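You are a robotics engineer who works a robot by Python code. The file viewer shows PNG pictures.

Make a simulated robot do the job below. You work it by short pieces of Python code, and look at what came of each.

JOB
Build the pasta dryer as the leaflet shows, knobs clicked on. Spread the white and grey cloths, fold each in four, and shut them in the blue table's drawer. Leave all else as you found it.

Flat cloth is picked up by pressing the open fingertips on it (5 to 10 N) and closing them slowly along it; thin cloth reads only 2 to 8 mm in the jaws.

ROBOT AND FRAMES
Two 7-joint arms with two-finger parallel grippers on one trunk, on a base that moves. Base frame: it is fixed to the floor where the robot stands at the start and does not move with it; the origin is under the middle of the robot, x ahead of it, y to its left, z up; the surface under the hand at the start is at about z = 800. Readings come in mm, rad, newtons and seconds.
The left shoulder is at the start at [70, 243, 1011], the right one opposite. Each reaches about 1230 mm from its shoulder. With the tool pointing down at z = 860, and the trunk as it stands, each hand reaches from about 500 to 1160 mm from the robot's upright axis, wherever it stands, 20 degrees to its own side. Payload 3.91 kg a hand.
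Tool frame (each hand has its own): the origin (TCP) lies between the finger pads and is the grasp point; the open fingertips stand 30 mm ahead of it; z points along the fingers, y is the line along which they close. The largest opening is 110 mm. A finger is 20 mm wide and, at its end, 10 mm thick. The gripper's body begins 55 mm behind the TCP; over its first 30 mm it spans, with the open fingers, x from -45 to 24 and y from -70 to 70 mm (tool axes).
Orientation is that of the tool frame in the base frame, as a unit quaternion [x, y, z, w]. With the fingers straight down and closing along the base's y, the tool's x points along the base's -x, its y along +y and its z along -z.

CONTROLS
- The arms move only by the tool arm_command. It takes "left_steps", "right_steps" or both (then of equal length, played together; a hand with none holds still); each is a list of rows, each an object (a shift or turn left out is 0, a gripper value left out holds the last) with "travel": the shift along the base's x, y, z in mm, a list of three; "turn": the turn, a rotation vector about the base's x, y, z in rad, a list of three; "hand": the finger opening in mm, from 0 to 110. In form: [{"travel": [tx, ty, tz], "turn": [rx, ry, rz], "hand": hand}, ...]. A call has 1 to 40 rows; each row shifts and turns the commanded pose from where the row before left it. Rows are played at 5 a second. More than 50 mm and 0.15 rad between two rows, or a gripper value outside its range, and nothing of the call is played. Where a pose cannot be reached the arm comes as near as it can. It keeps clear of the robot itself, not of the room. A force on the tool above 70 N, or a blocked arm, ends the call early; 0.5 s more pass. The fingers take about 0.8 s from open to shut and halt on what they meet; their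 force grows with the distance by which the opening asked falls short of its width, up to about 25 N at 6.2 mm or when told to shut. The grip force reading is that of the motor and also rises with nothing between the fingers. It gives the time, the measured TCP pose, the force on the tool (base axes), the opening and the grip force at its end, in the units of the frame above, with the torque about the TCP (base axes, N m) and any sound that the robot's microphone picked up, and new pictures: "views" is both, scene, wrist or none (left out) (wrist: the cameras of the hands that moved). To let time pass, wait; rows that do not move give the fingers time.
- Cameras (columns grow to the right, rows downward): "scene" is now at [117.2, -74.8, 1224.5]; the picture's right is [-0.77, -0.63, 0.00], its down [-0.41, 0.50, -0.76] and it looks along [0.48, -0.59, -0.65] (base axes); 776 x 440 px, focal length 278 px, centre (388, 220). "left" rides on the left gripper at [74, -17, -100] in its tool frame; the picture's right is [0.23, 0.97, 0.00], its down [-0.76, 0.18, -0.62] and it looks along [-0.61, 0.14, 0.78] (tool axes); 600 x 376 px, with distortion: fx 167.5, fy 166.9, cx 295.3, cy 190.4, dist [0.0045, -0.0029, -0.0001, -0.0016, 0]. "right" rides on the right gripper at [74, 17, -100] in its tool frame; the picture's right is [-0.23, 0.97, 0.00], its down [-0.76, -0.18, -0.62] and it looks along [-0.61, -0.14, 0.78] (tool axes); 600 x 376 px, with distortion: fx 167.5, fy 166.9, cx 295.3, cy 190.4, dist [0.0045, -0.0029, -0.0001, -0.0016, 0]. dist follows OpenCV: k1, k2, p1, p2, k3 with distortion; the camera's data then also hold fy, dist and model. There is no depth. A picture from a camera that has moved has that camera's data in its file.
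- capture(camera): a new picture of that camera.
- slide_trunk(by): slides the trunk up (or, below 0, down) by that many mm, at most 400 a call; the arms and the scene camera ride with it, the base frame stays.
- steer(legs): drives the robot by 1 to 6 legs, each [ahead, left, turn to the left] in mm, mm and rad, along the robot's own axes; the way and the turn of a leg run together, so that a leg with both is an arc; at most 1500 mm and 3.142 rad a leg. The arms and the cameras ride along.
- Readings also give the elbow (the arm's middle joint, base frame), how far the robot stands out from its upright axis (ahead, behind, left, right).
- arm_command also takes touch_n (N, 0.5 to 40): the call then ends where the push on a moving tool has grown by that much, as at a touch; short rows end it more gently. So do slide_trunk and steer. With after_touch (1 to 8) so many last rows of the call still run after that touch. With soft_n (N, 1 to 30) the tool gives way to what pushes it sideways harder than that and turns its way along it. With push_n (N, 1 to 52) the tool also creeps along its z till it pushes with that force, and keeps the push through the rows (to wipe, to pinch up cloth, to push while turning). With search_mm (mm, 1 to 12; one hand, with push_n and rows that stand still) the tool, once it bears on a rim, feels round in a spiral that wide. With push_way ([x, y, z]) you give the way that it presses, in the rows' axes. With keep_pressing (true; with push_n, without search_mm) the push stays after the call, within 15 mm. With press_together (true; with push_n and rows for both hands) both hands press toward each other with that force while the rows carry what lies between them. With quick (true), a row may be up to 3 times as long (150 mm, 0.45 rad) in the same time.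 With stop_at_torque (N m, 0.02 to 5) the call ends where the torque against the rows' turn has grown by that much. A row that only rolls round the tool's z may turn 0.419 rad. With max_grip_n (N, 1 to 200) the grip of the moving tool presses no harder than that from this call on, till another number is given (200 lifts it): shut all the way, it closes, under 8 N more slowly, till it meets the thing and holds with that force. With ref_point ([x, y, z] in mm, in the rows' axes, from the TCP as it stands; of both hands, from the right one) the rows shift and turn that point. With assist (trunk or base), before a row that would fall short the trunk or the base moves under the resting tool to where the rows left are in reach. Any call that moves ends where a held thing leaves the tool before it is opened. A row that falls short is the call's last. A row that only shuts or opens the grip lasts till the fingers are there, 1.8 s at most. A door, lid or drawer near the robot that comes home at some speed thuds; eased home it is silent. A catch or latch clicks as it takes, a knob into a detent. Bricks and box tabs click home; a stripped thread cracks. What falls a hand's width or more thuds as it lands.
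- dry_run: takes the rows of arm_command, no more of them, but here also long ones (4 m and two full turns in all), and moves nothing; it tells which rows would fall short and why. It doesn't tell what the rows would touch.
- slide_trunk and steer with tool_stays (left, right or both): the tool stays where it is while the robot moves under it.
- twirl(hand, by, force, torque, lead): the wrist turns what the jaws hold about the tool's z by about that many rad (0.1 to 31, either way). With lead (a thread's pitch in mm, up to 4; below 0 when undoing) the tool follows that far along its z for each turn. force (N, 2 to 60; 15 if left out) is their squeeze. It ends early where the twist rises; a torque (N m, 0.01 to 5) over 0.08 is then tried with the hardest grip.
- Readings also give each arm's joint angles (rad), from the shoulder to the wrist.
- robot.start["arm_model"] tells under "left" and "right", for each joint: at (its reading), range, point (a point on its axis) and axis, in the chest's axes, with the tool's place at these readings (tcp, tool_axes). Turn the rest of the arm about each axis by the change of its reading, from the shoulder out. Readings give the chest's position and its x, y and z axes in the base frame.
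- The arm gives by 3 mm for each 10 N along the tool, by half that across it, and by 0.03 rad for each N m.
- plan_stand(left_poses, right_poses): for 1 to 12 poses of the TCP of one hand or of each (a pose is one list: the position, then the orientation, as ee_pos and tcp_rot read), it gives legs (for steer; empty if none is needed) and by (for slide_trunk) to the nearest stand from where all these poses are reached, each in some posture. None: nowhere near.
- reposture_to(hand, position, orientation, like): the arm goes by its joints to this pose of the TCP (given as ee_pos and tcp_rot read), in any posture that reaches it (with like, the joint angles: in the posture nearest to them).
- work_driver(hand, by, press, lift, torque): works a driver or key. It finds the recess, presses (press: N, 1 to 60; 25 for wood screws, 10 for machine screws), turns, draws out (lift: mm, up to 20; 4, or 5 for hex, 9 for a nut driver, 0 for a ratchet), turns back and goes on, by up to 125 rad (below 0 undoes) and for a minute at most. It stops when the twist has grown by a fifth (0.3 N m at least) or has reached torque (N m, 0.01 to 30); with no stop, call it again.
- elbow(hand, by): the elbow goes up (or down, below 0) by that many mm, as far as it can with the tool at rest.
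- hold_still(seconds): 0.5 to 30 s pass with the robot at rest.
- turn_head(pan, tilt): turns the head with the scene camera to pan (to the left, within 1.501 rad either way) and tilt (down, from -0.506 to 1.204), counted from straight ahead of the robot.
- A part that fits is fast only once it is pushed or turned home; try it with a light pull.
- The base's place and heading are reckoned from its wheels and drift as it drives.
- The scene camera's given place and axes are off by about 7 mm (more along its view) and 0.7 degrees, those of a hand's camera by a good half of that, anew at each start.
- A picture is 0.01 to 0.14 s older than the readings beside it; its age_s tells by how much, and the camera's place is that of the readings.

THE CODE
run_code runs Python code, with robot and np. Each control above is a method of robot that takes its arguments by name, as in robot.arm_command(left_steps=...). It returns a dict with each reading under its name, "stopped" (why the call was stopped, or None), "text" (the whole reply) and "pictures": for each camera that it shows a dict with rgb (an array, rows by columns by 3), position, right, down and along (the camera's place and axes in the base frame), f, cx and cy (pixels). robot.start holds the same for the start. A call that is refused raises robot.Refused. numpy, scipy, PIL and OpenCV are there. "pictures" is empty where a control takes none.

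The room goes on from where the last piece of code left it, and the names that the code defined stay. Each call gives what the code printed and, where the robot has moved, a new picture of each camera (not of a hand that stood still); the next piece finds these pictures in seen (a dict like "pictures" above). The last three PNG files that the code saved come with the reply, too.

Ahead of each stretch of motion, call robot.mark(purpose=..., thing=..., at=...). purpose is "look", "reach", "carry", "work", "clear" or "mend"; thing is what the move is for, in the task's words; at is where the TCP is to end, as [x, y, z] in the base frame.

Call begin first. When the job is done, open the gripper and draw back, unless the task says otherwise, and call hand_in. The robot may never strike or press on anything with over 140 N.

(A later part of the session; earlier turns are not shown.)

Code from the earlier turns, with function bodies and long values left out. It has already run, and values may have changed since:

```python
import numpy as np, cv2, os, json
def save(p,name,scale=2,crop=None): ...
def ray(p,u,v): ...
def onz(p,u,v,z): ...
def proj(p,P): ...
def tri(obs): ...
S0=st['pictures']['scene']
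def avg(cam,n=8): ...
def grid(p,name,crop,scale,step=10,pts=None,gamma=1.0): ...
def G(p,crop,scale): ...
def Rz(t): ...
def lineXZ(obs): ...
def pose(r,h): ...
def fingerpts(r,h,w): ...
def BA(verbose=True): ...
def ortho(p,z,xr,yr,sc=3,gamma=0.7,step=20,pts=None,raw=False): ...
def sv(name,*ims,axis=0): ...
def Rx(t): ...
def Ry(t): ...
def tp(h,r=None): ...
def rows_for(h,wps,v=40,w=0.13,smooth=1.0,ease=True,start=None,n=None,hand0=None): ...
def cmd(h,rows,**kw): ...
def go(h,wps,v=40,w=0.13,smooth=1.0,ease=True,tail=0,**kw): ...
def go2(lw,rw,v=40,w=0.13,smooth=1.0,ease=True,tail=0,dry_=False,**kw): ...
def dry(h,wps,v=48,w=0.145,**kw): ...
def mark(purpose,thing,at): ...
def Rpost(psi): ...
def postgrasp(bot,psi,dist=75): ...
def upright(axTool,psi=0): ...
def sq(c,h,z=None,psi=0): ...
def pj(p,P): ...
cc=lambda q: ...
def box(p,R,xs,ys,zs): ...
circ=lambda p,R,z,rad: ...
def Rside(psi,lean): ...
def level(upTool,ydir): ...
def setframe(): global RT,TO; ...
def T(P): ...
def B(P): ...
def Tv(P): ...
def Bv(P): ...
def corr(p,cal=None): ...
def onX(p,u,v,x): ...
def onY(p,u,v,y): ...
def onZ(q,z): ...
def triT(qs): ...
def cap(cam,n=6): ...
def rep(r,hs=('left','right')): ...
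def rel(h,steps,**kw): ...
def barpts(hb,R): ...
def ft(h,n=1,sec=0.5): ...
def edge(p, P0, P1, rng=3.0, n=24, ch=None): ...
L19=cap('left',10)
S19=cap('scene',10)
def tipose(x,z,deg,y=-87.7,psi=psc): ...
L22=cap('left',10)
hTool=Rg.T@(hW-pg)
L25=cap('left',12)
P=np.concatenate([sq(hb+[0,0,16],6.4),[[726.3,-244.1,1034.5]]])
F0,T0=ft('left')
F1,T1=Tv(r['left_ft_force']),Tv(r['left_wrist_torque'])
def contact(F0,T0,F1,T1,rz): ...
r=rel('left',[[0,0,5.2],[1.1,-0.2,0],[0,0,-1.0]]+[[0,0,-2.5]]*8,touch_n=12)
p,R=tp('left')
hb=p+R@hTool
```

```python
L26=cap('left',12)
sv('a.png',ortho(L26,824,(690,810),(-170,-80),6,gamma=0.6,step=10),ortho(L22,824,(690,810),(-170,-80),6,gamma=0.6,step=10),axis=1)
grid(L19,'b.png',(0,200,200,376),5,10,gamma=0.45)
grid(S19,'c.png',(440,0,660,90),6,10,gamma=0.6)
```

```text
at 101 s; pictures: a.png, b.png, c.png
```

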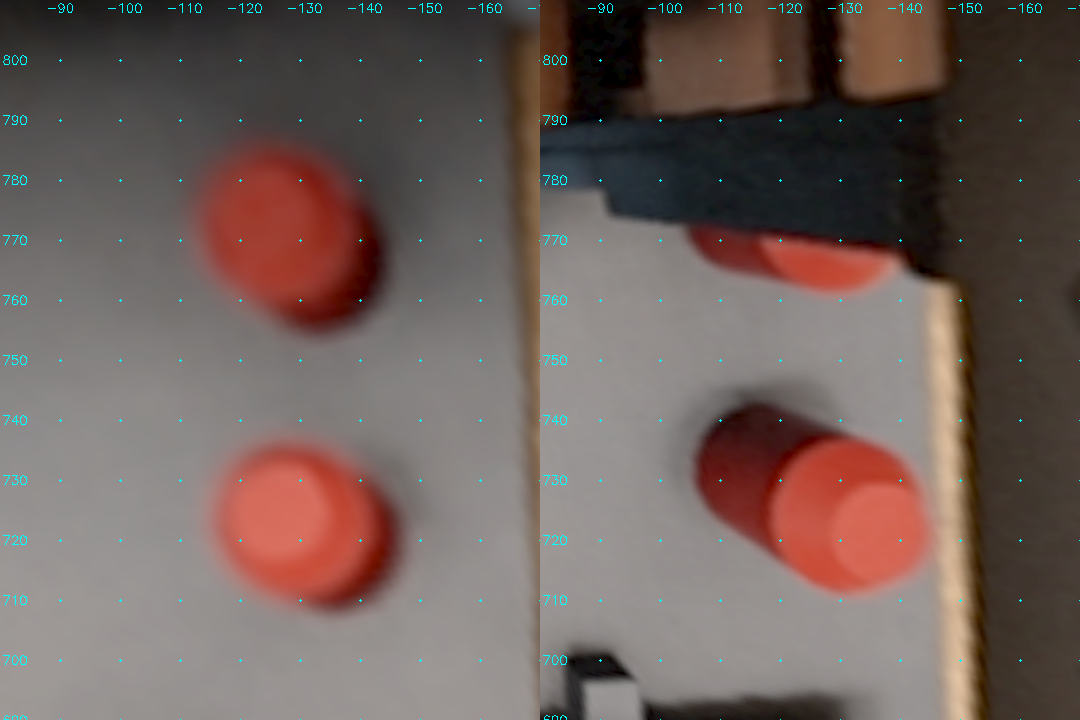

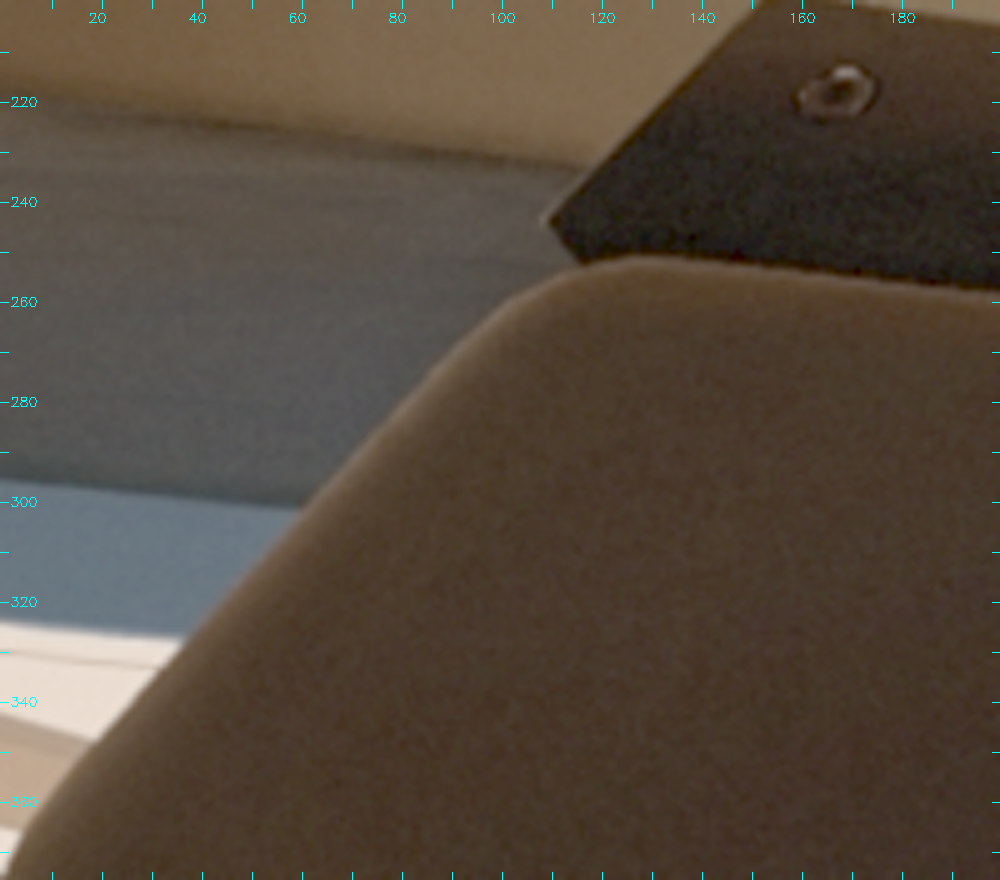

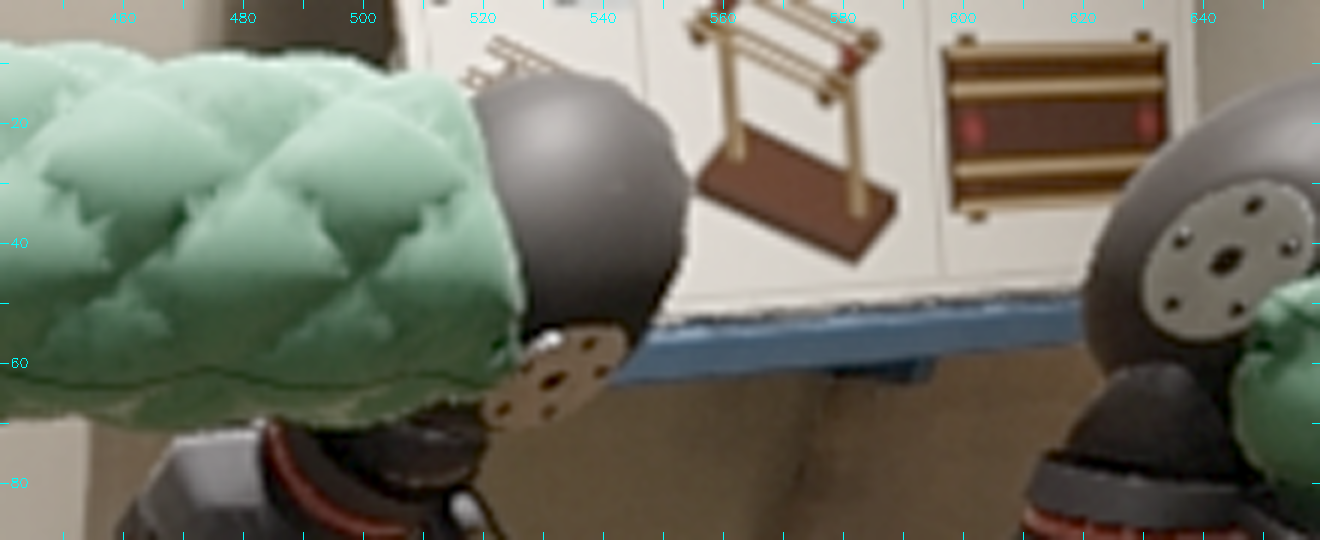

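```python
def fromortho(p,z,X,Y):
    uv=pj(p,np.array([X,Y,z]));return (p,uv[0],uv[1])
print('knobA flat top',triT([fromortho(L26,824,724,-126.5),fromortho(L22,824,721.3,-136.7)]))
print('knobA rim',triT([fromortho(L26,824,723.7,-128.3),fromortho(L22,824,724.2,-131.2)]))
print('knobA base',triT([fromortho(L26,824,720.5,-134.7),fromortho(L22,824,731.7,-117)]))
def lineXZ(obs):
    A=[];bb=[]
    for q in obs:
        o,d=ray(*cc(q));o=T(o);d=Tv(d)
        n=np.array([-d[2],d[0]]);n/=np.linalg.norm(n);A.append(n);bb.append(n@o[[0,2]])
    return np.linalg.lstsq(np.array(A),np.array(bb),rcond=None)[0]
k=G(L19,(0,200),5);m=G(S19,(440,0),6);b=G(S0,(60,0),3)
xb=lineXZ([k(5,479),k(300,509),m(640,385),m(1070,340)]);xt=lineXZ([k(5,622),k(180,637),m(660,333),m(1070,301)])
print('leaflet shelf front bottom',xb,'top',xt)
print('corner',onX(*cc(b(1068,112)),xt[0]),onX(*cc(b(1068,137)),xt[0]),'right',onX(*cc(b(1399,76)),xt[0]))
```

```text
knobA flat top (array([ 723.6, -129.7,  830.3]), [array([-0.6,  0.5]), array([-1.4, -0.8])])
knobA rim (array([ 724.2, -129.3,  825.5]), [array([-0.4,  0.4]), array([-1. , -0.6])])
knobA base (array([ 724.3, -129.2,  809.1]), [array([-0.3,  0.3]), array([-0.8, -0.5])])
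leaflet shelf front bottom [ 712.  1124.8] top [ 716.7 1140.3]
corner [ 716.7 -557.1 1141.9] [ 716.7 -558.4 1125. ] right [  716.7 -1008.9  1140.4]
at 101 s; pictures: none, as the robot has not moved
```

```python
mark('clear','second crossbar',[725,-244,1075])
r=rel('left',[{'hand':40,'travel':[0,0,2.5]},{'hand':40}])
p,R=tp('left')
RK=Rside(0,0);kA=np.array([724.2,-129.2,843])
mark('reach','first knob',kA)
r=go('left',[(p+[0,0,38],R),([720,-130,1075],Rside(0.9,0)),([722,-110,960],Rside(0.2,0)),(kA+[0,0,24],RK,34)],tail=1)
L27=cap('left',10)
sv('a.png',ortho(L27,825,(690,810),(-170,-80),7,gamma=0.5,step=10,pts=[kA]))
```

```text
left T [ 724.6 -243.9 1037.8] z [0.004, 0.0, -1.0] y [-0.007, 1.0, 0.0] F [-0.  -0.4  0.2] Tq [0.04, 0.01, 0.0] w 39.5 gf 0.0 elb [ 649.  254. 1164.] q [1.88, 0.39, -1.55, 1.62, 1.85, -1.69, 1.52]
t 101.4 stopped None []
left T [ 724.  -129.5  866.6] z [0.001, 0.007, -1.0] y [1.0, -0.0, 0.001] F [-0.1 -0.2  0.3] Tq [0.02, -0.01, 0.0] w 34.5 gf 0.0 elb [ 650.  370. 1034.] q [1.62, 0.62, -1.53, 1.87, 1.62, -1.63, -0.06]
t 104.8 stopped None []
at 105 s; pictures: scene, left, a.png
```

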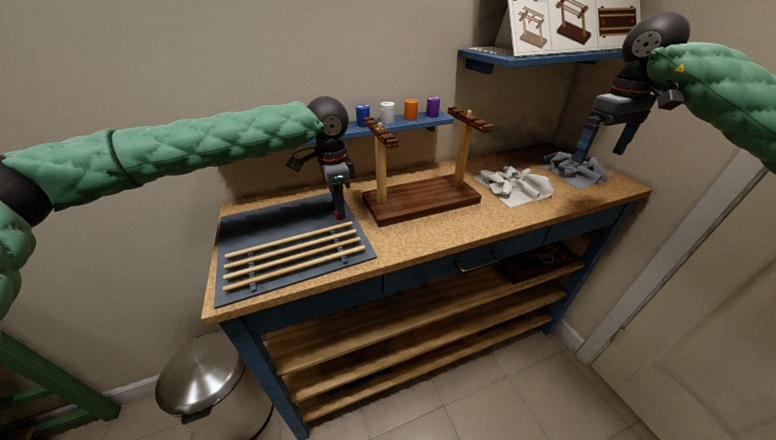

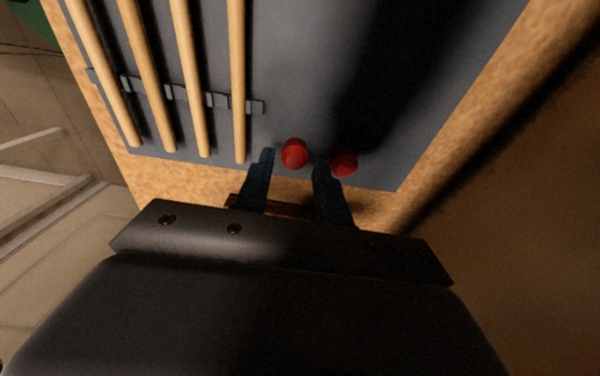

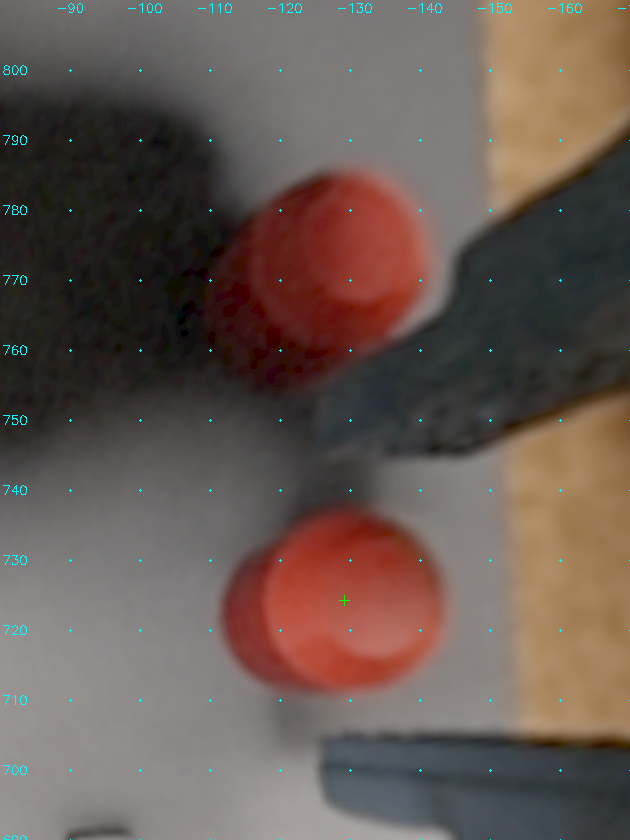

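```python
kA=np.array([724.4,-130.8,843])
mark('reach','first knob',kA)
rows=rows_for('left',[(kA,RK)],v=14)+[{'hand':0},{},{}]
r=cmd('left',rows)
L28=cap('left',10)
p,R=tp('left')
sv('a.png',ortho(L28,825,(700,750),(-160,-100),12,gamma=0.5,step=10,pts=[p]))
```

```text
left T [ 725.  -130.8  843.2] z [0.003, -0.002, -1.0] y [1.0, -0.009, 0.003] F [ 0.3 -0.2  0.3] Tq [0.03, 0.03, 0.01] w 25.0 gf 25.2 elb [ 651.  371. 1020.] q [1.59, 0.62, -1.54, 1.87, 1.59, -1.6, -0.06]
t 106.6 stopped None []
at 107 s; pictures: scene, left, a.png
```

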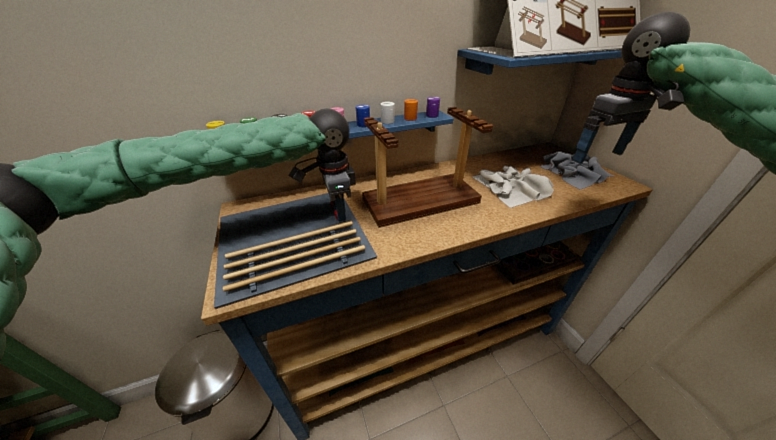

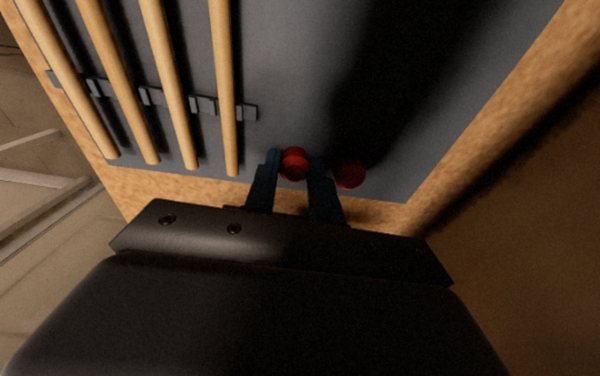

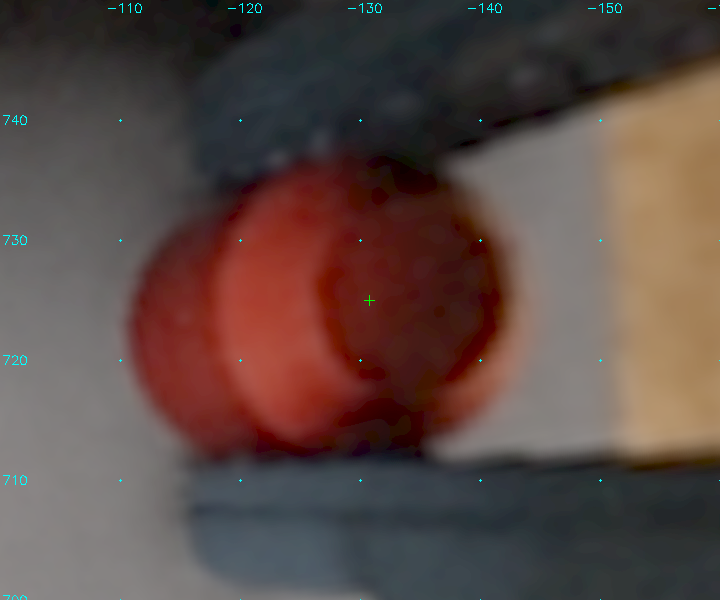

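```python
pg,Rg=tp('left')
kTool=np.array([-0.2,0,35.2])
tgt=np.array([727.7,-474.2,1035+35.2])
path=[(pg+[-5,15,120],RK),([715,-130,1095],RK),([720,-300,1130],RK),(tgt+[0,0,45],RK)]
dry('left',path+[(tgt-[0,0,20],RK)])
mark('carry','first knob',tgt-[0,0,12])
r=go('left',path,tail=1)
L29=cap('left',12)
p,R=tp('left')
sv('a.png',ortho(L29,1035,(690,770),(-520,-430),10,gamma=0.5,step=10,pts=[p]))
sv('b.png',ortho(L29,1023,(630,830),(-520,-430),5,gamma=0.5,step=10,pts=[p]))
```

```text
15 every row is in reach
left T [ 728.  -474.2 1115.5] z [0.003, -0.002, -1.0] y [1.0, -0.0, 0.003] F [ 0.3 -0.2  0. ] Tq [0.03, 0.03, 0.0] w 25.0 gf 25.4 elb [ 595.    7. 1196.] q [1.92, -0.08, -1.5, 1.0, 1.84, -1.78, -0.18]
t 110.6 stopped None []
at 111 s; pictures: scene, left, a.png, b.png
```

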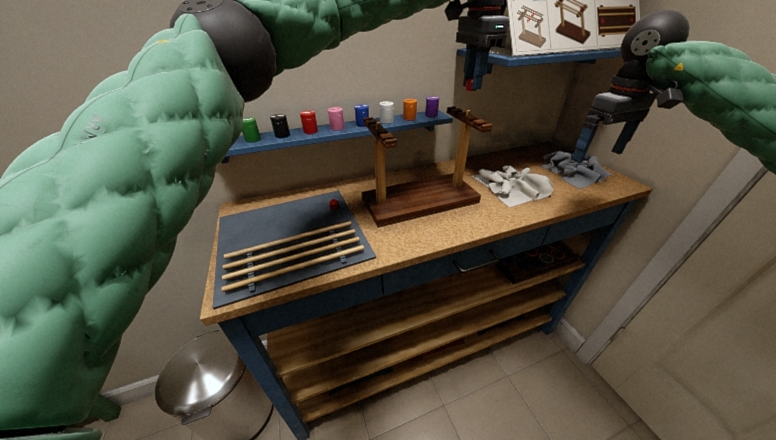

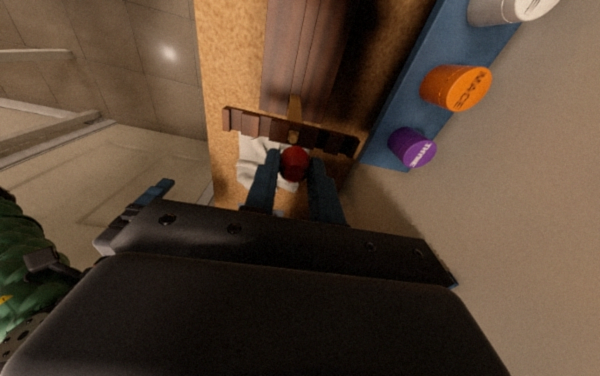

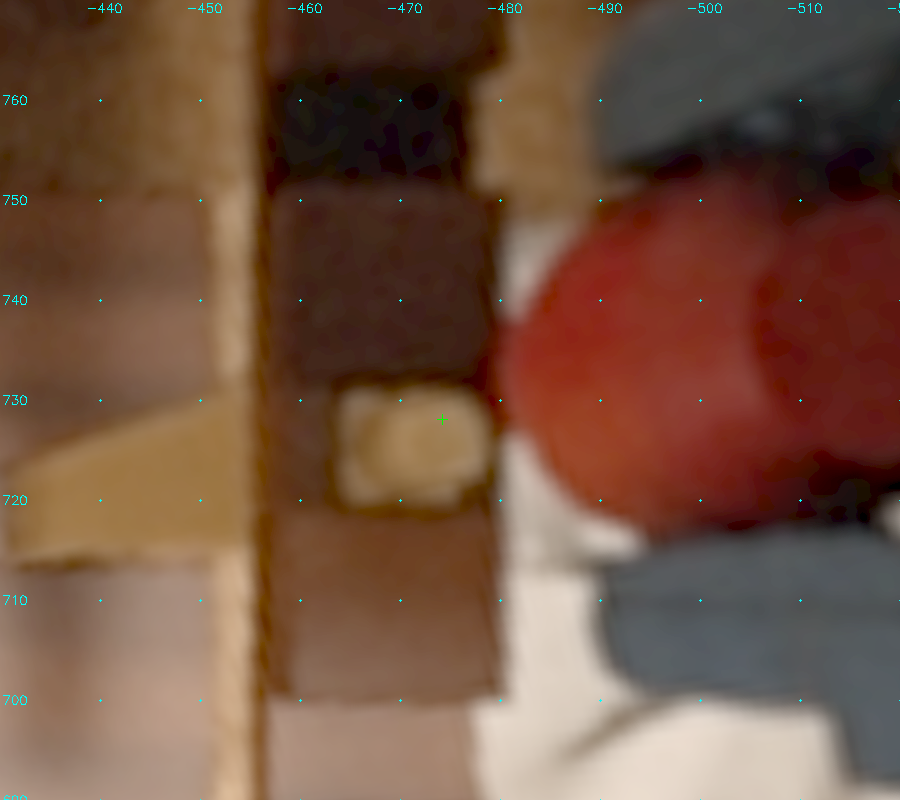

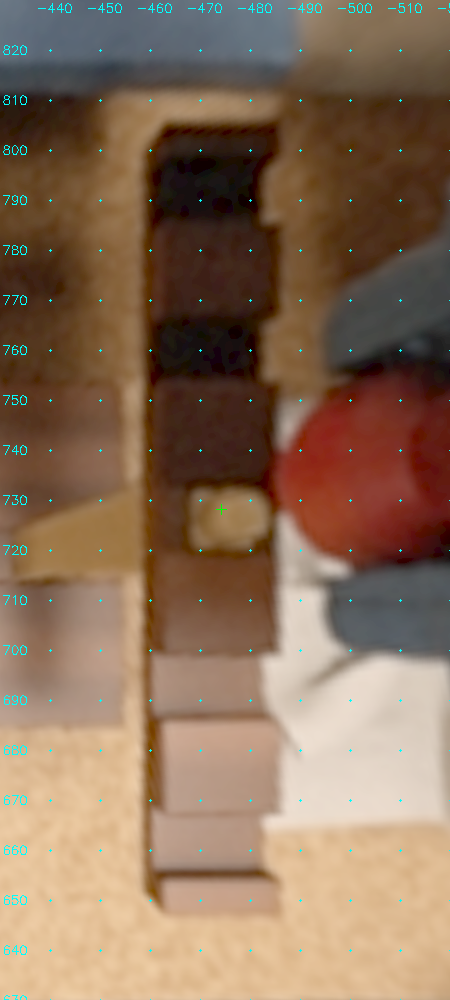

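```python
mark('work','first knob',[727,-474,1058])
r=rel('left',[[-0.5,0.1,-18],[-0.4,0.1,-16],[0,0,-7]])
r=rel('left',[[0,0,-2.5]]*8,touch_n=7)
p,R=tp('left');print('knob foot',p+R@kTool)
```

```text
left T [ 726.4 -474.7 1073.6] z [0.003, 0.0, -1.0] y [1.0, -0.0, 0.003] F [ 0.3 -0.3  0.3] Tq [0.04, 0.04, 0.0] w 25.0 gf 25.1 elb [ 607.   13. 1173.] q [1.88, -0.06, -1.51, 1.06, 1.81, -1.75, -0.15]
t 111.7 stopped None []
left T [ 727.1 -474.7 1060.5] z [0.003, 0.0, -1.0] y [1.0, -0.0, 0.003] F [ 0.1 -0.4  2.4] Tq [0.01, 0.02, 0.02] w 25.0 gf 25.4 elb [ 610.   15. 1168.] q [1.87, -0.06, -1.52, 1.07, 1.81, -1.73, -0.15]
t 113.9 stopped stopped in row 8 (left hand): the force on the tool changed by as much as was asked; the commanded pose now lies on the row's line, as far along as the tool got []
knob foot [ 727.2 -474.8 1025.3]
at 114 s; pictures: scene, left
```

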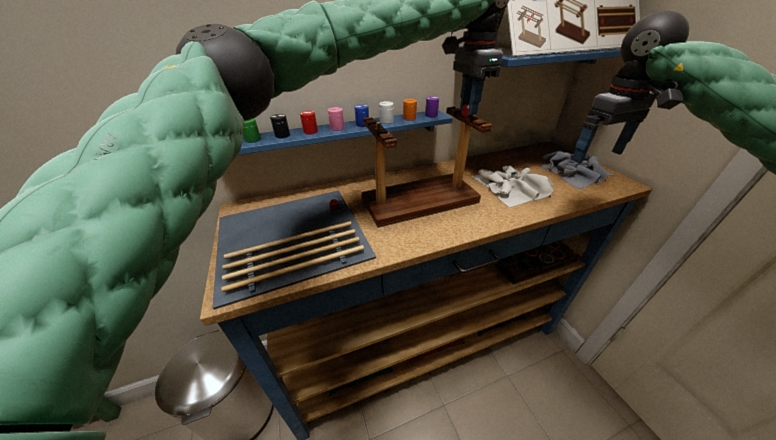

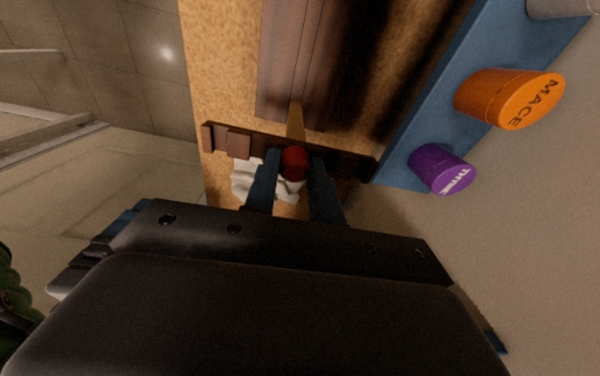

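```python
r=rel('left',[[0,0,0]]*8,push_n=20)
print(r['text'])
p,R=tp('left');print('knob foot',p+R@kTool)
L30=cap('left',10);R30=cap('right',10)
grid(L30,'a.png',(260,125,330,200),12,5,gamma=0.45)
grid(R30,'b.png',(470,250,590,340),10,10,gamma=0.5)
```

```text
left T [ 726.2 -474.  1054.5] z [0.005, -0.004, -1.0] y [1.0, -0.0, 0.005] F [ 0.3 -0.4 17.4] Tq [0.03, 0.05, -0.02] w 25.2 gf 25.0 elb [ 611.   17. 1164.] q [1.86, -0.05, -1.52, 1.08, 1.8, -1.72, -0.14]
t 115.8 stopped None ['heard: snap']
clock: 115.8
left_ee_pos: [594.0, -631.9, 1054.5]
left_tcp_rot: [0.786, 0.618, 0.0, 0.003]
left_ft_force: [0.2, -0.5, 17.4]
left_mean force: [0.06, -0.5, 14.67]
left_wrist_torque: [0.04, 0.04, -0.02]
left_grip_width: 25.2
left_finger_force: 25.0
left_joint angles: [1.857, -0.054, -1.522, 1.08, 1.801, -1.721, -0.145]
left_elbow: [598.0, -128.0, 1164.0]
right_ee_pos: [347.1, -797.3, 992.0]
right_tcp_rot: [0.124, 0.992, 0.001, 0.0]
right_ft_force: [-0.3, 0.1, 0.0]
right_mean force: [-0.3, 0.01, -0.09]
right_wrist_torque: [-0.02, -0.03, 0.0]
right_grip_width: 110.0
right_finger_force: 0.0
right_joint angles: [1.278, 1.211, -0.85, 1.826, -1.567, 2.023, -2.822]
right_elbow: [-108.0, -784.0, 971.0]
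left joints allow a turn about the tool's z of: [2.793, -3.491]
trunk travel left (down, up): [-455.0, 485.0]
robot x, y, heading: [-4.2, -2.4, -0.505]
stands out: [890.0, 270.0, 310.0, 840.0]
chest position: [4.8, -8.2, 1008.8]
chest axes: [[0.8756, -0.4829, -0.008], [0.483, 0.8756, 0.0049], [0.0047, -0.0082, 1.0]]
head pan, tilt: [-0.099, 0.649]
heard: snap
knob foot [ 726.4 -474.4 1019.3]
at 116 s; pictures: scene, left, a.png, b.png
```

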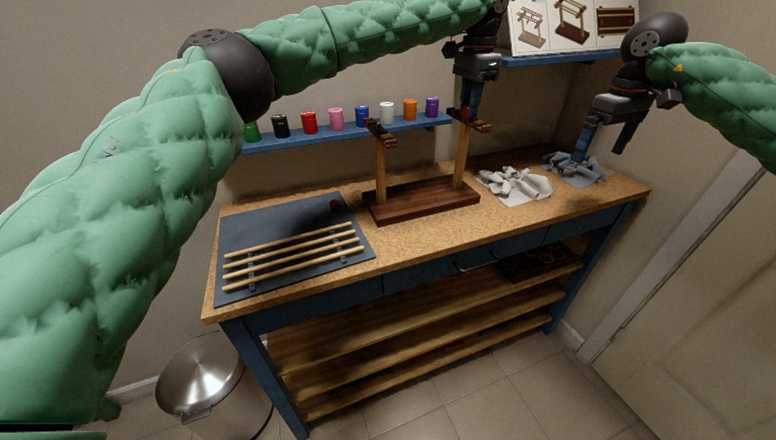

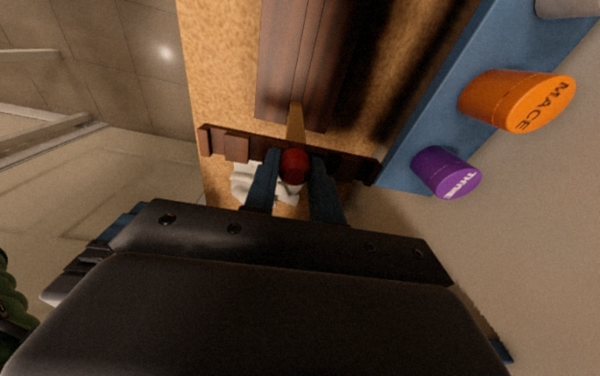

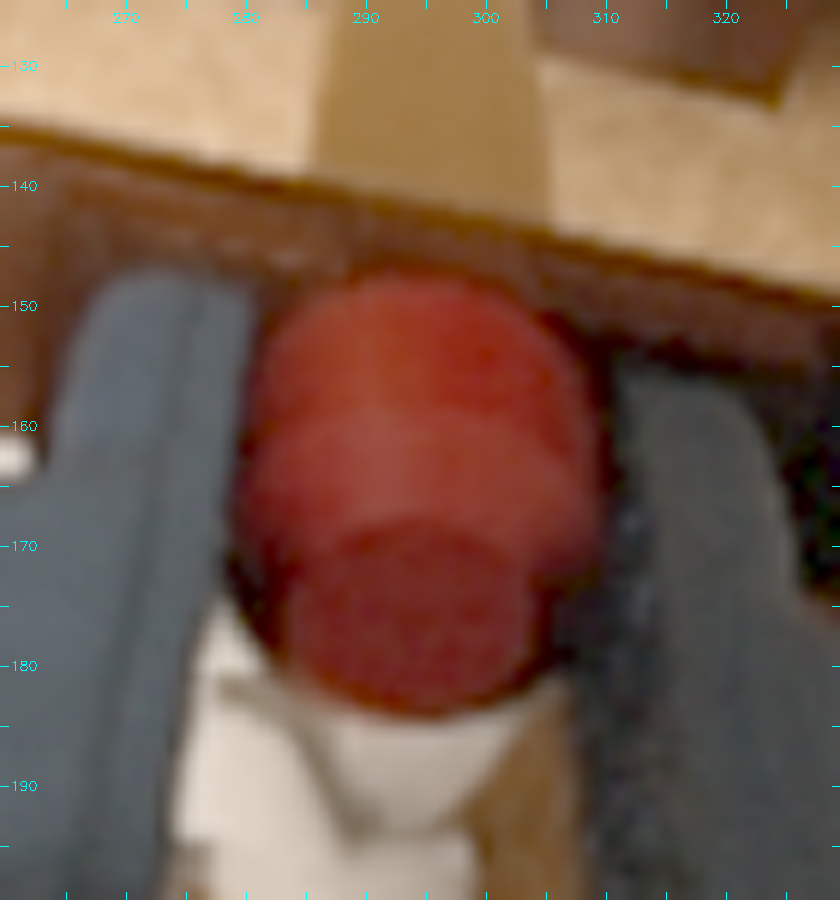

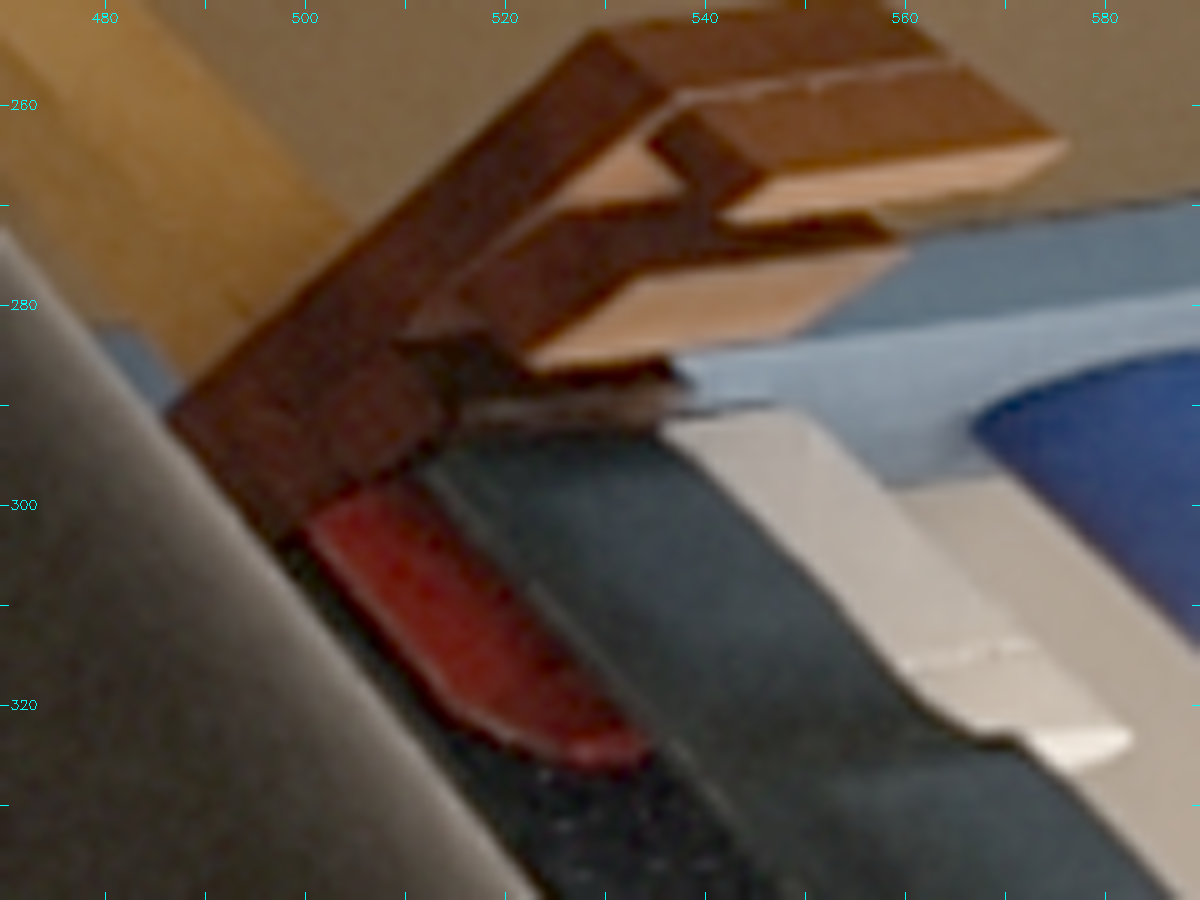

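```python
r=rel('left',[[0,0,4],[0,0,3.7],[0,0,0],[0,0,0]])
L31=cap('left',8)
grid(L30,'a.png',(190,100,390,200),6,10,gamma=0.45)
grid(L31,'b.png',(190,100,390,200),6,10,gamma=0.45)
```

```text
left T [ 726.6 -474.8 1054.6] z [0.003, 0.0, -1.0] y [1.0, -0.0, 0.003] F [ 0.3 -0.4  0.2] Tq [0.05, 0.04, 0.0] w 25.0 gf 25.2 elb [ 612.   16. 1164.] q [1.86, -0.05, -1.52, 1.08, 1.8, -1.73, -0.14]
t 116.8 stopped None []
at 117 s; pictures: scene, a.png, b.png
```

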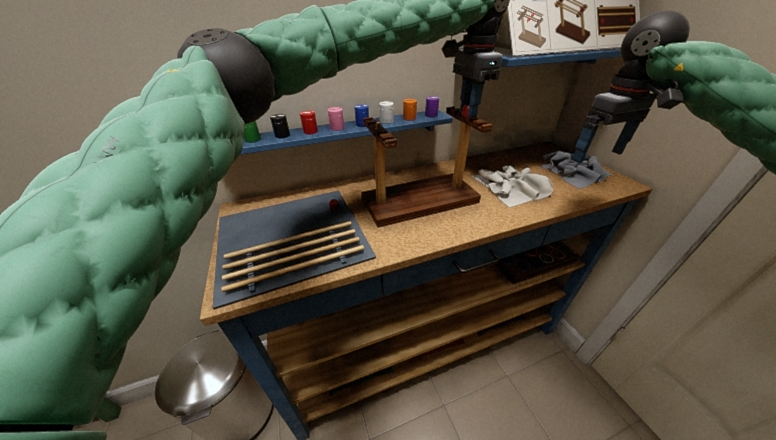

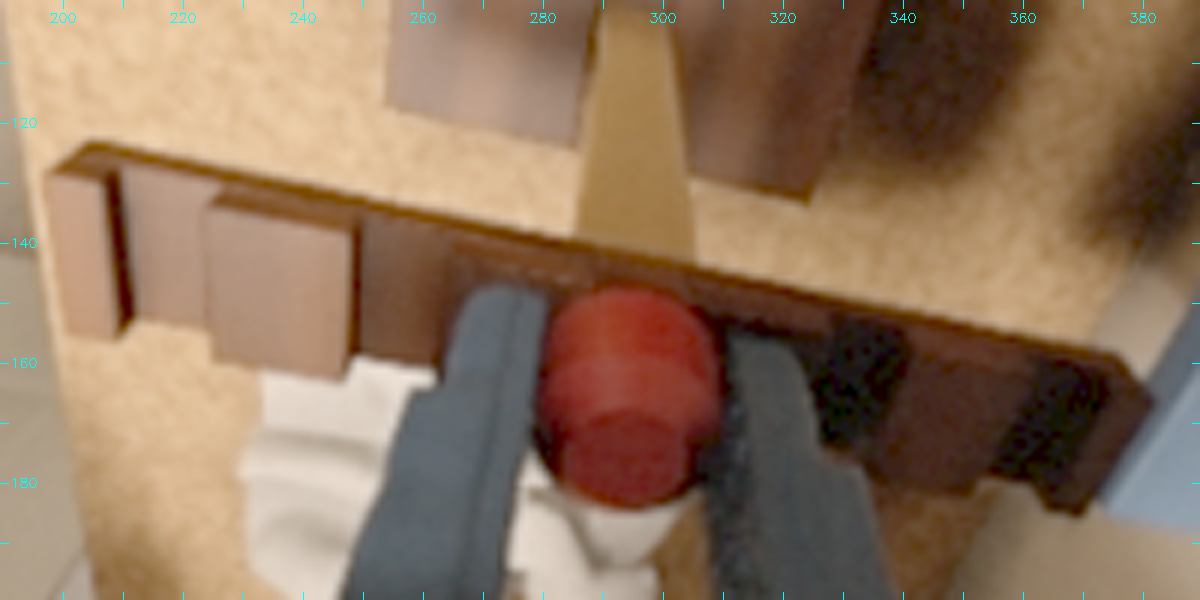

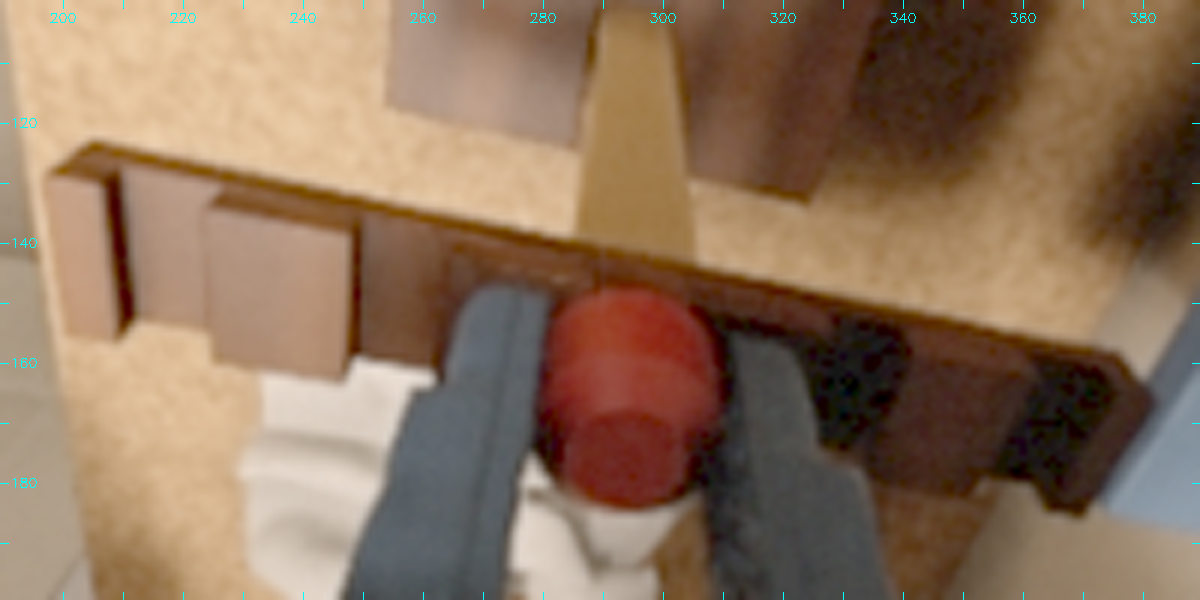

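```python
r=rel('left',[[0,0,1.5],[0,0,1.5],[0,0,0],[0,0,0]])
L31=cap('left',8)
grid(L31,'b.png',(190,100,390,200),6,10,gamma=0.45)
```

```text
left T [ 726.5 -474.6 1057.5] z [0.003, 0.0, -1.0] y [1.0, -0.0, 0.003] F [ 0.3 -0.4 -0.9] Tq [0.05, 0.03, 0.01] w 25.0 gf 25.0 elb [ 611.   15. 1165.] q [1.86, -0.06, -1.52, 1.08, 1.8, -1.73, -0.14]
t 117.7 stopped None []
at 118 s; pictures: scene, b.png
```

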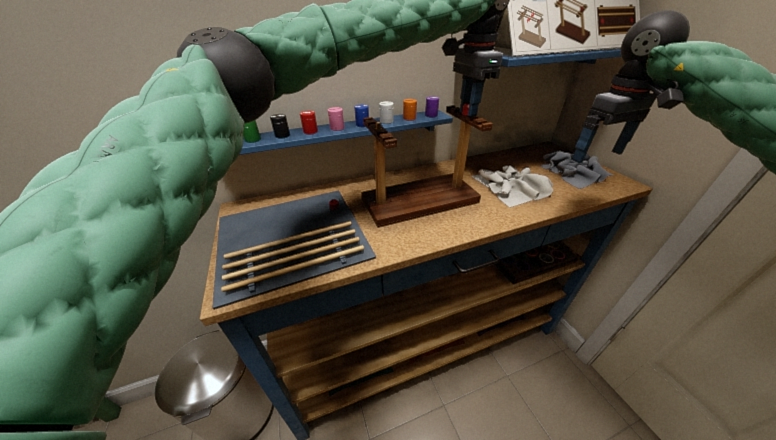

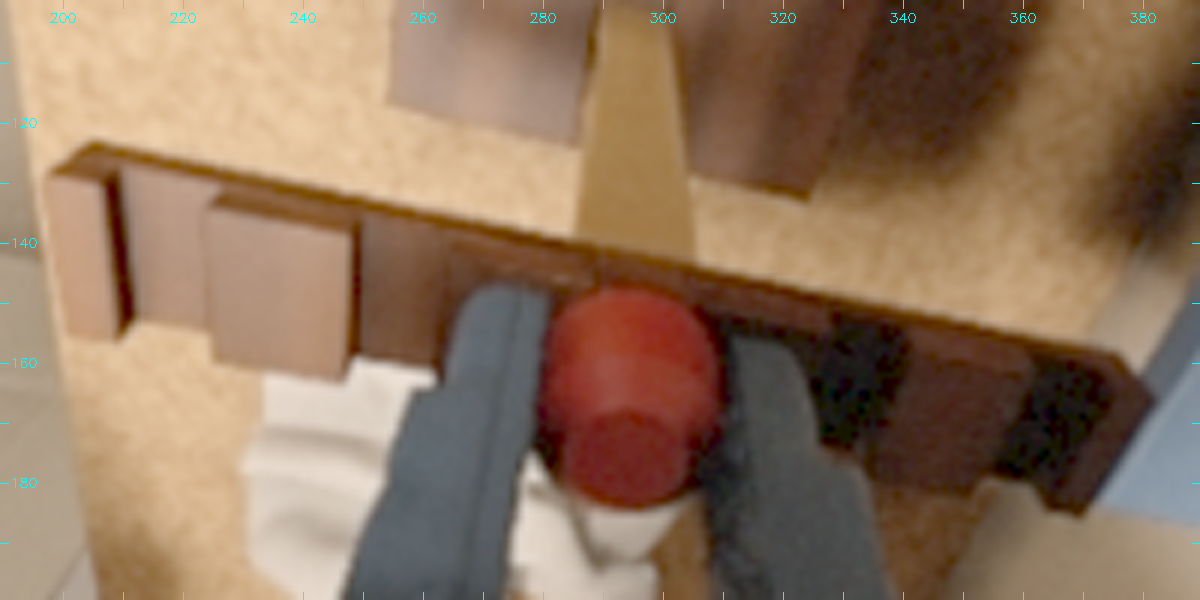

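```python
mark('clear','first knob',[726,-474,1095])
r=rel('left',[[0,0,-3.2],[0,0,0],{'hand':38},{'hand':38}])
p,R=tp('left')
kB=np.array([773.3,-128.6,843])
mark('reach','second knob',kB)
r=go('left',[(p+[0,0,45],RK),([725,-300,1110],RK),([735,-125,1095],RK),([755,-120,950],RK),(kB+[0,0,24],RK,36)],tail=1)
L32=cap('left',10)
sv('a.png',ortho(L32,825,(740,810),(-170,-90),10,gamma=0.5,step=10,pts=[kB]))
```

```text
left T [ 726.9 -474.7 1054.1] z [0.0, -0.003, -1.0] y [1.0, 0.004, 0.0] F [ 0.1 -0.4  0.6] Tq [0.05, 0.03, 0.01] w 38.0 gf 0.0 elb [ 612.   16. 1163.] q [1.86, -0.05, -1.52, 1.08, 1.8, -1.73, -0.14]
t 118.8 stopped None []
left T [ 773.2 -128.4  866.6] z [0.0, -0.003, -1.0] y [1.0, 0.005, 0.0] F [ 0.4 -0.3  0.3] Tq [0.03, 0.04, 0.0] w 38.0 gf 0.0 elb [ 651.  365. 1051.] q [1.66, 0.61, -1.58, 1.76, 1.64, -1.58, -0.15]
t 122.6 stopped None []
at 123 s; pictures: scene, left, a.png
```

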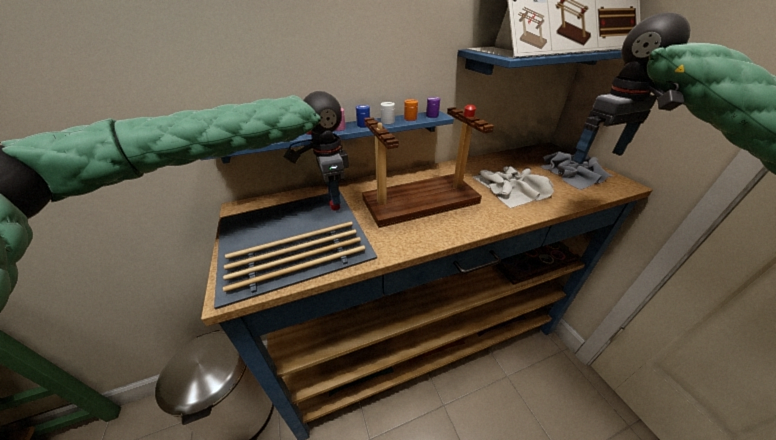

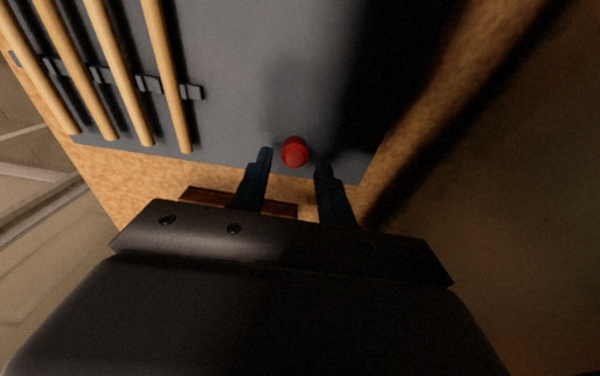

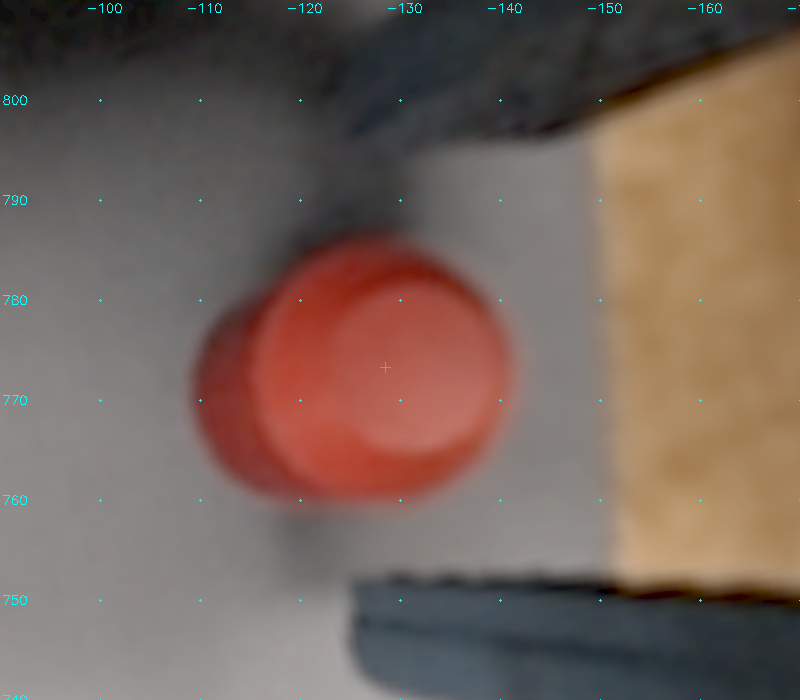

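```python
rows=rows_for('left',[(kB+[0,0.1,0],RK)],v=14)+[{'hand':0},{},{}]
r=cmd('left',rows)
assert 23<r['left_grip_width']<27
L33=cap('left',10)
pg,Rg=tp('left')
sv('b.png',ortho(L33,825,(750,800),(-160,-100),10,gamma=0.5,step=10,pts=[pg]))
tgt=np.array([726.8,-244.1,1035+35.2])
mark('carry','second knob',tgt-[0,0,12])
r=go('left',[(pg+[-20,10,90],RK),([735,-130,1100],RK),(tgt+[0,30,48],RK),(tgt+[0,0,42],RK)],tail=1)
L34=cap('left',12)
p,R=tp('left')
sv('a.png',ortho(L34,1035,(690,770),(-290,-200),10,gamma=0.5,step=10,pts=[p]))
sv('c.png',ortho(L34,1023,(630,830),(-290,-200),5,gamma=0.5,step=10,pts=[p]))
```

```text
left T [ 773.3 -128.4  843.3] z [-0.002, 0.001, -1.0] y [1.0, -0.005, -0.002] F [ 0.1 -0.3  0.2] Tq [0.03, 0.01, 0.01] w 25.0 gf 24.7 elb [ 652.  364. 1038.] q [1.63, 0.61, -1.59, 1.76, 1.62, -1.57, -0.16]
t 124.6 stopped None []
left T [ 727.1 -243.5 1112.9] z [-0.002, 0.001, -1.0] y [1.0, -0.005, -0.002] F [ 0.2 -0.4 -0.1] Tq [0.04, 0.02, 0.01] w 25.0 gf 25.0 elb [ 637.  246. 1202.] q [1.95, 0.37, -1.52, 1.54, 1.92, -1.76, -0.1]
t 127.5 stopped None []
at 127 s; pictures: scene, left, b.png, a.png, c.png
```

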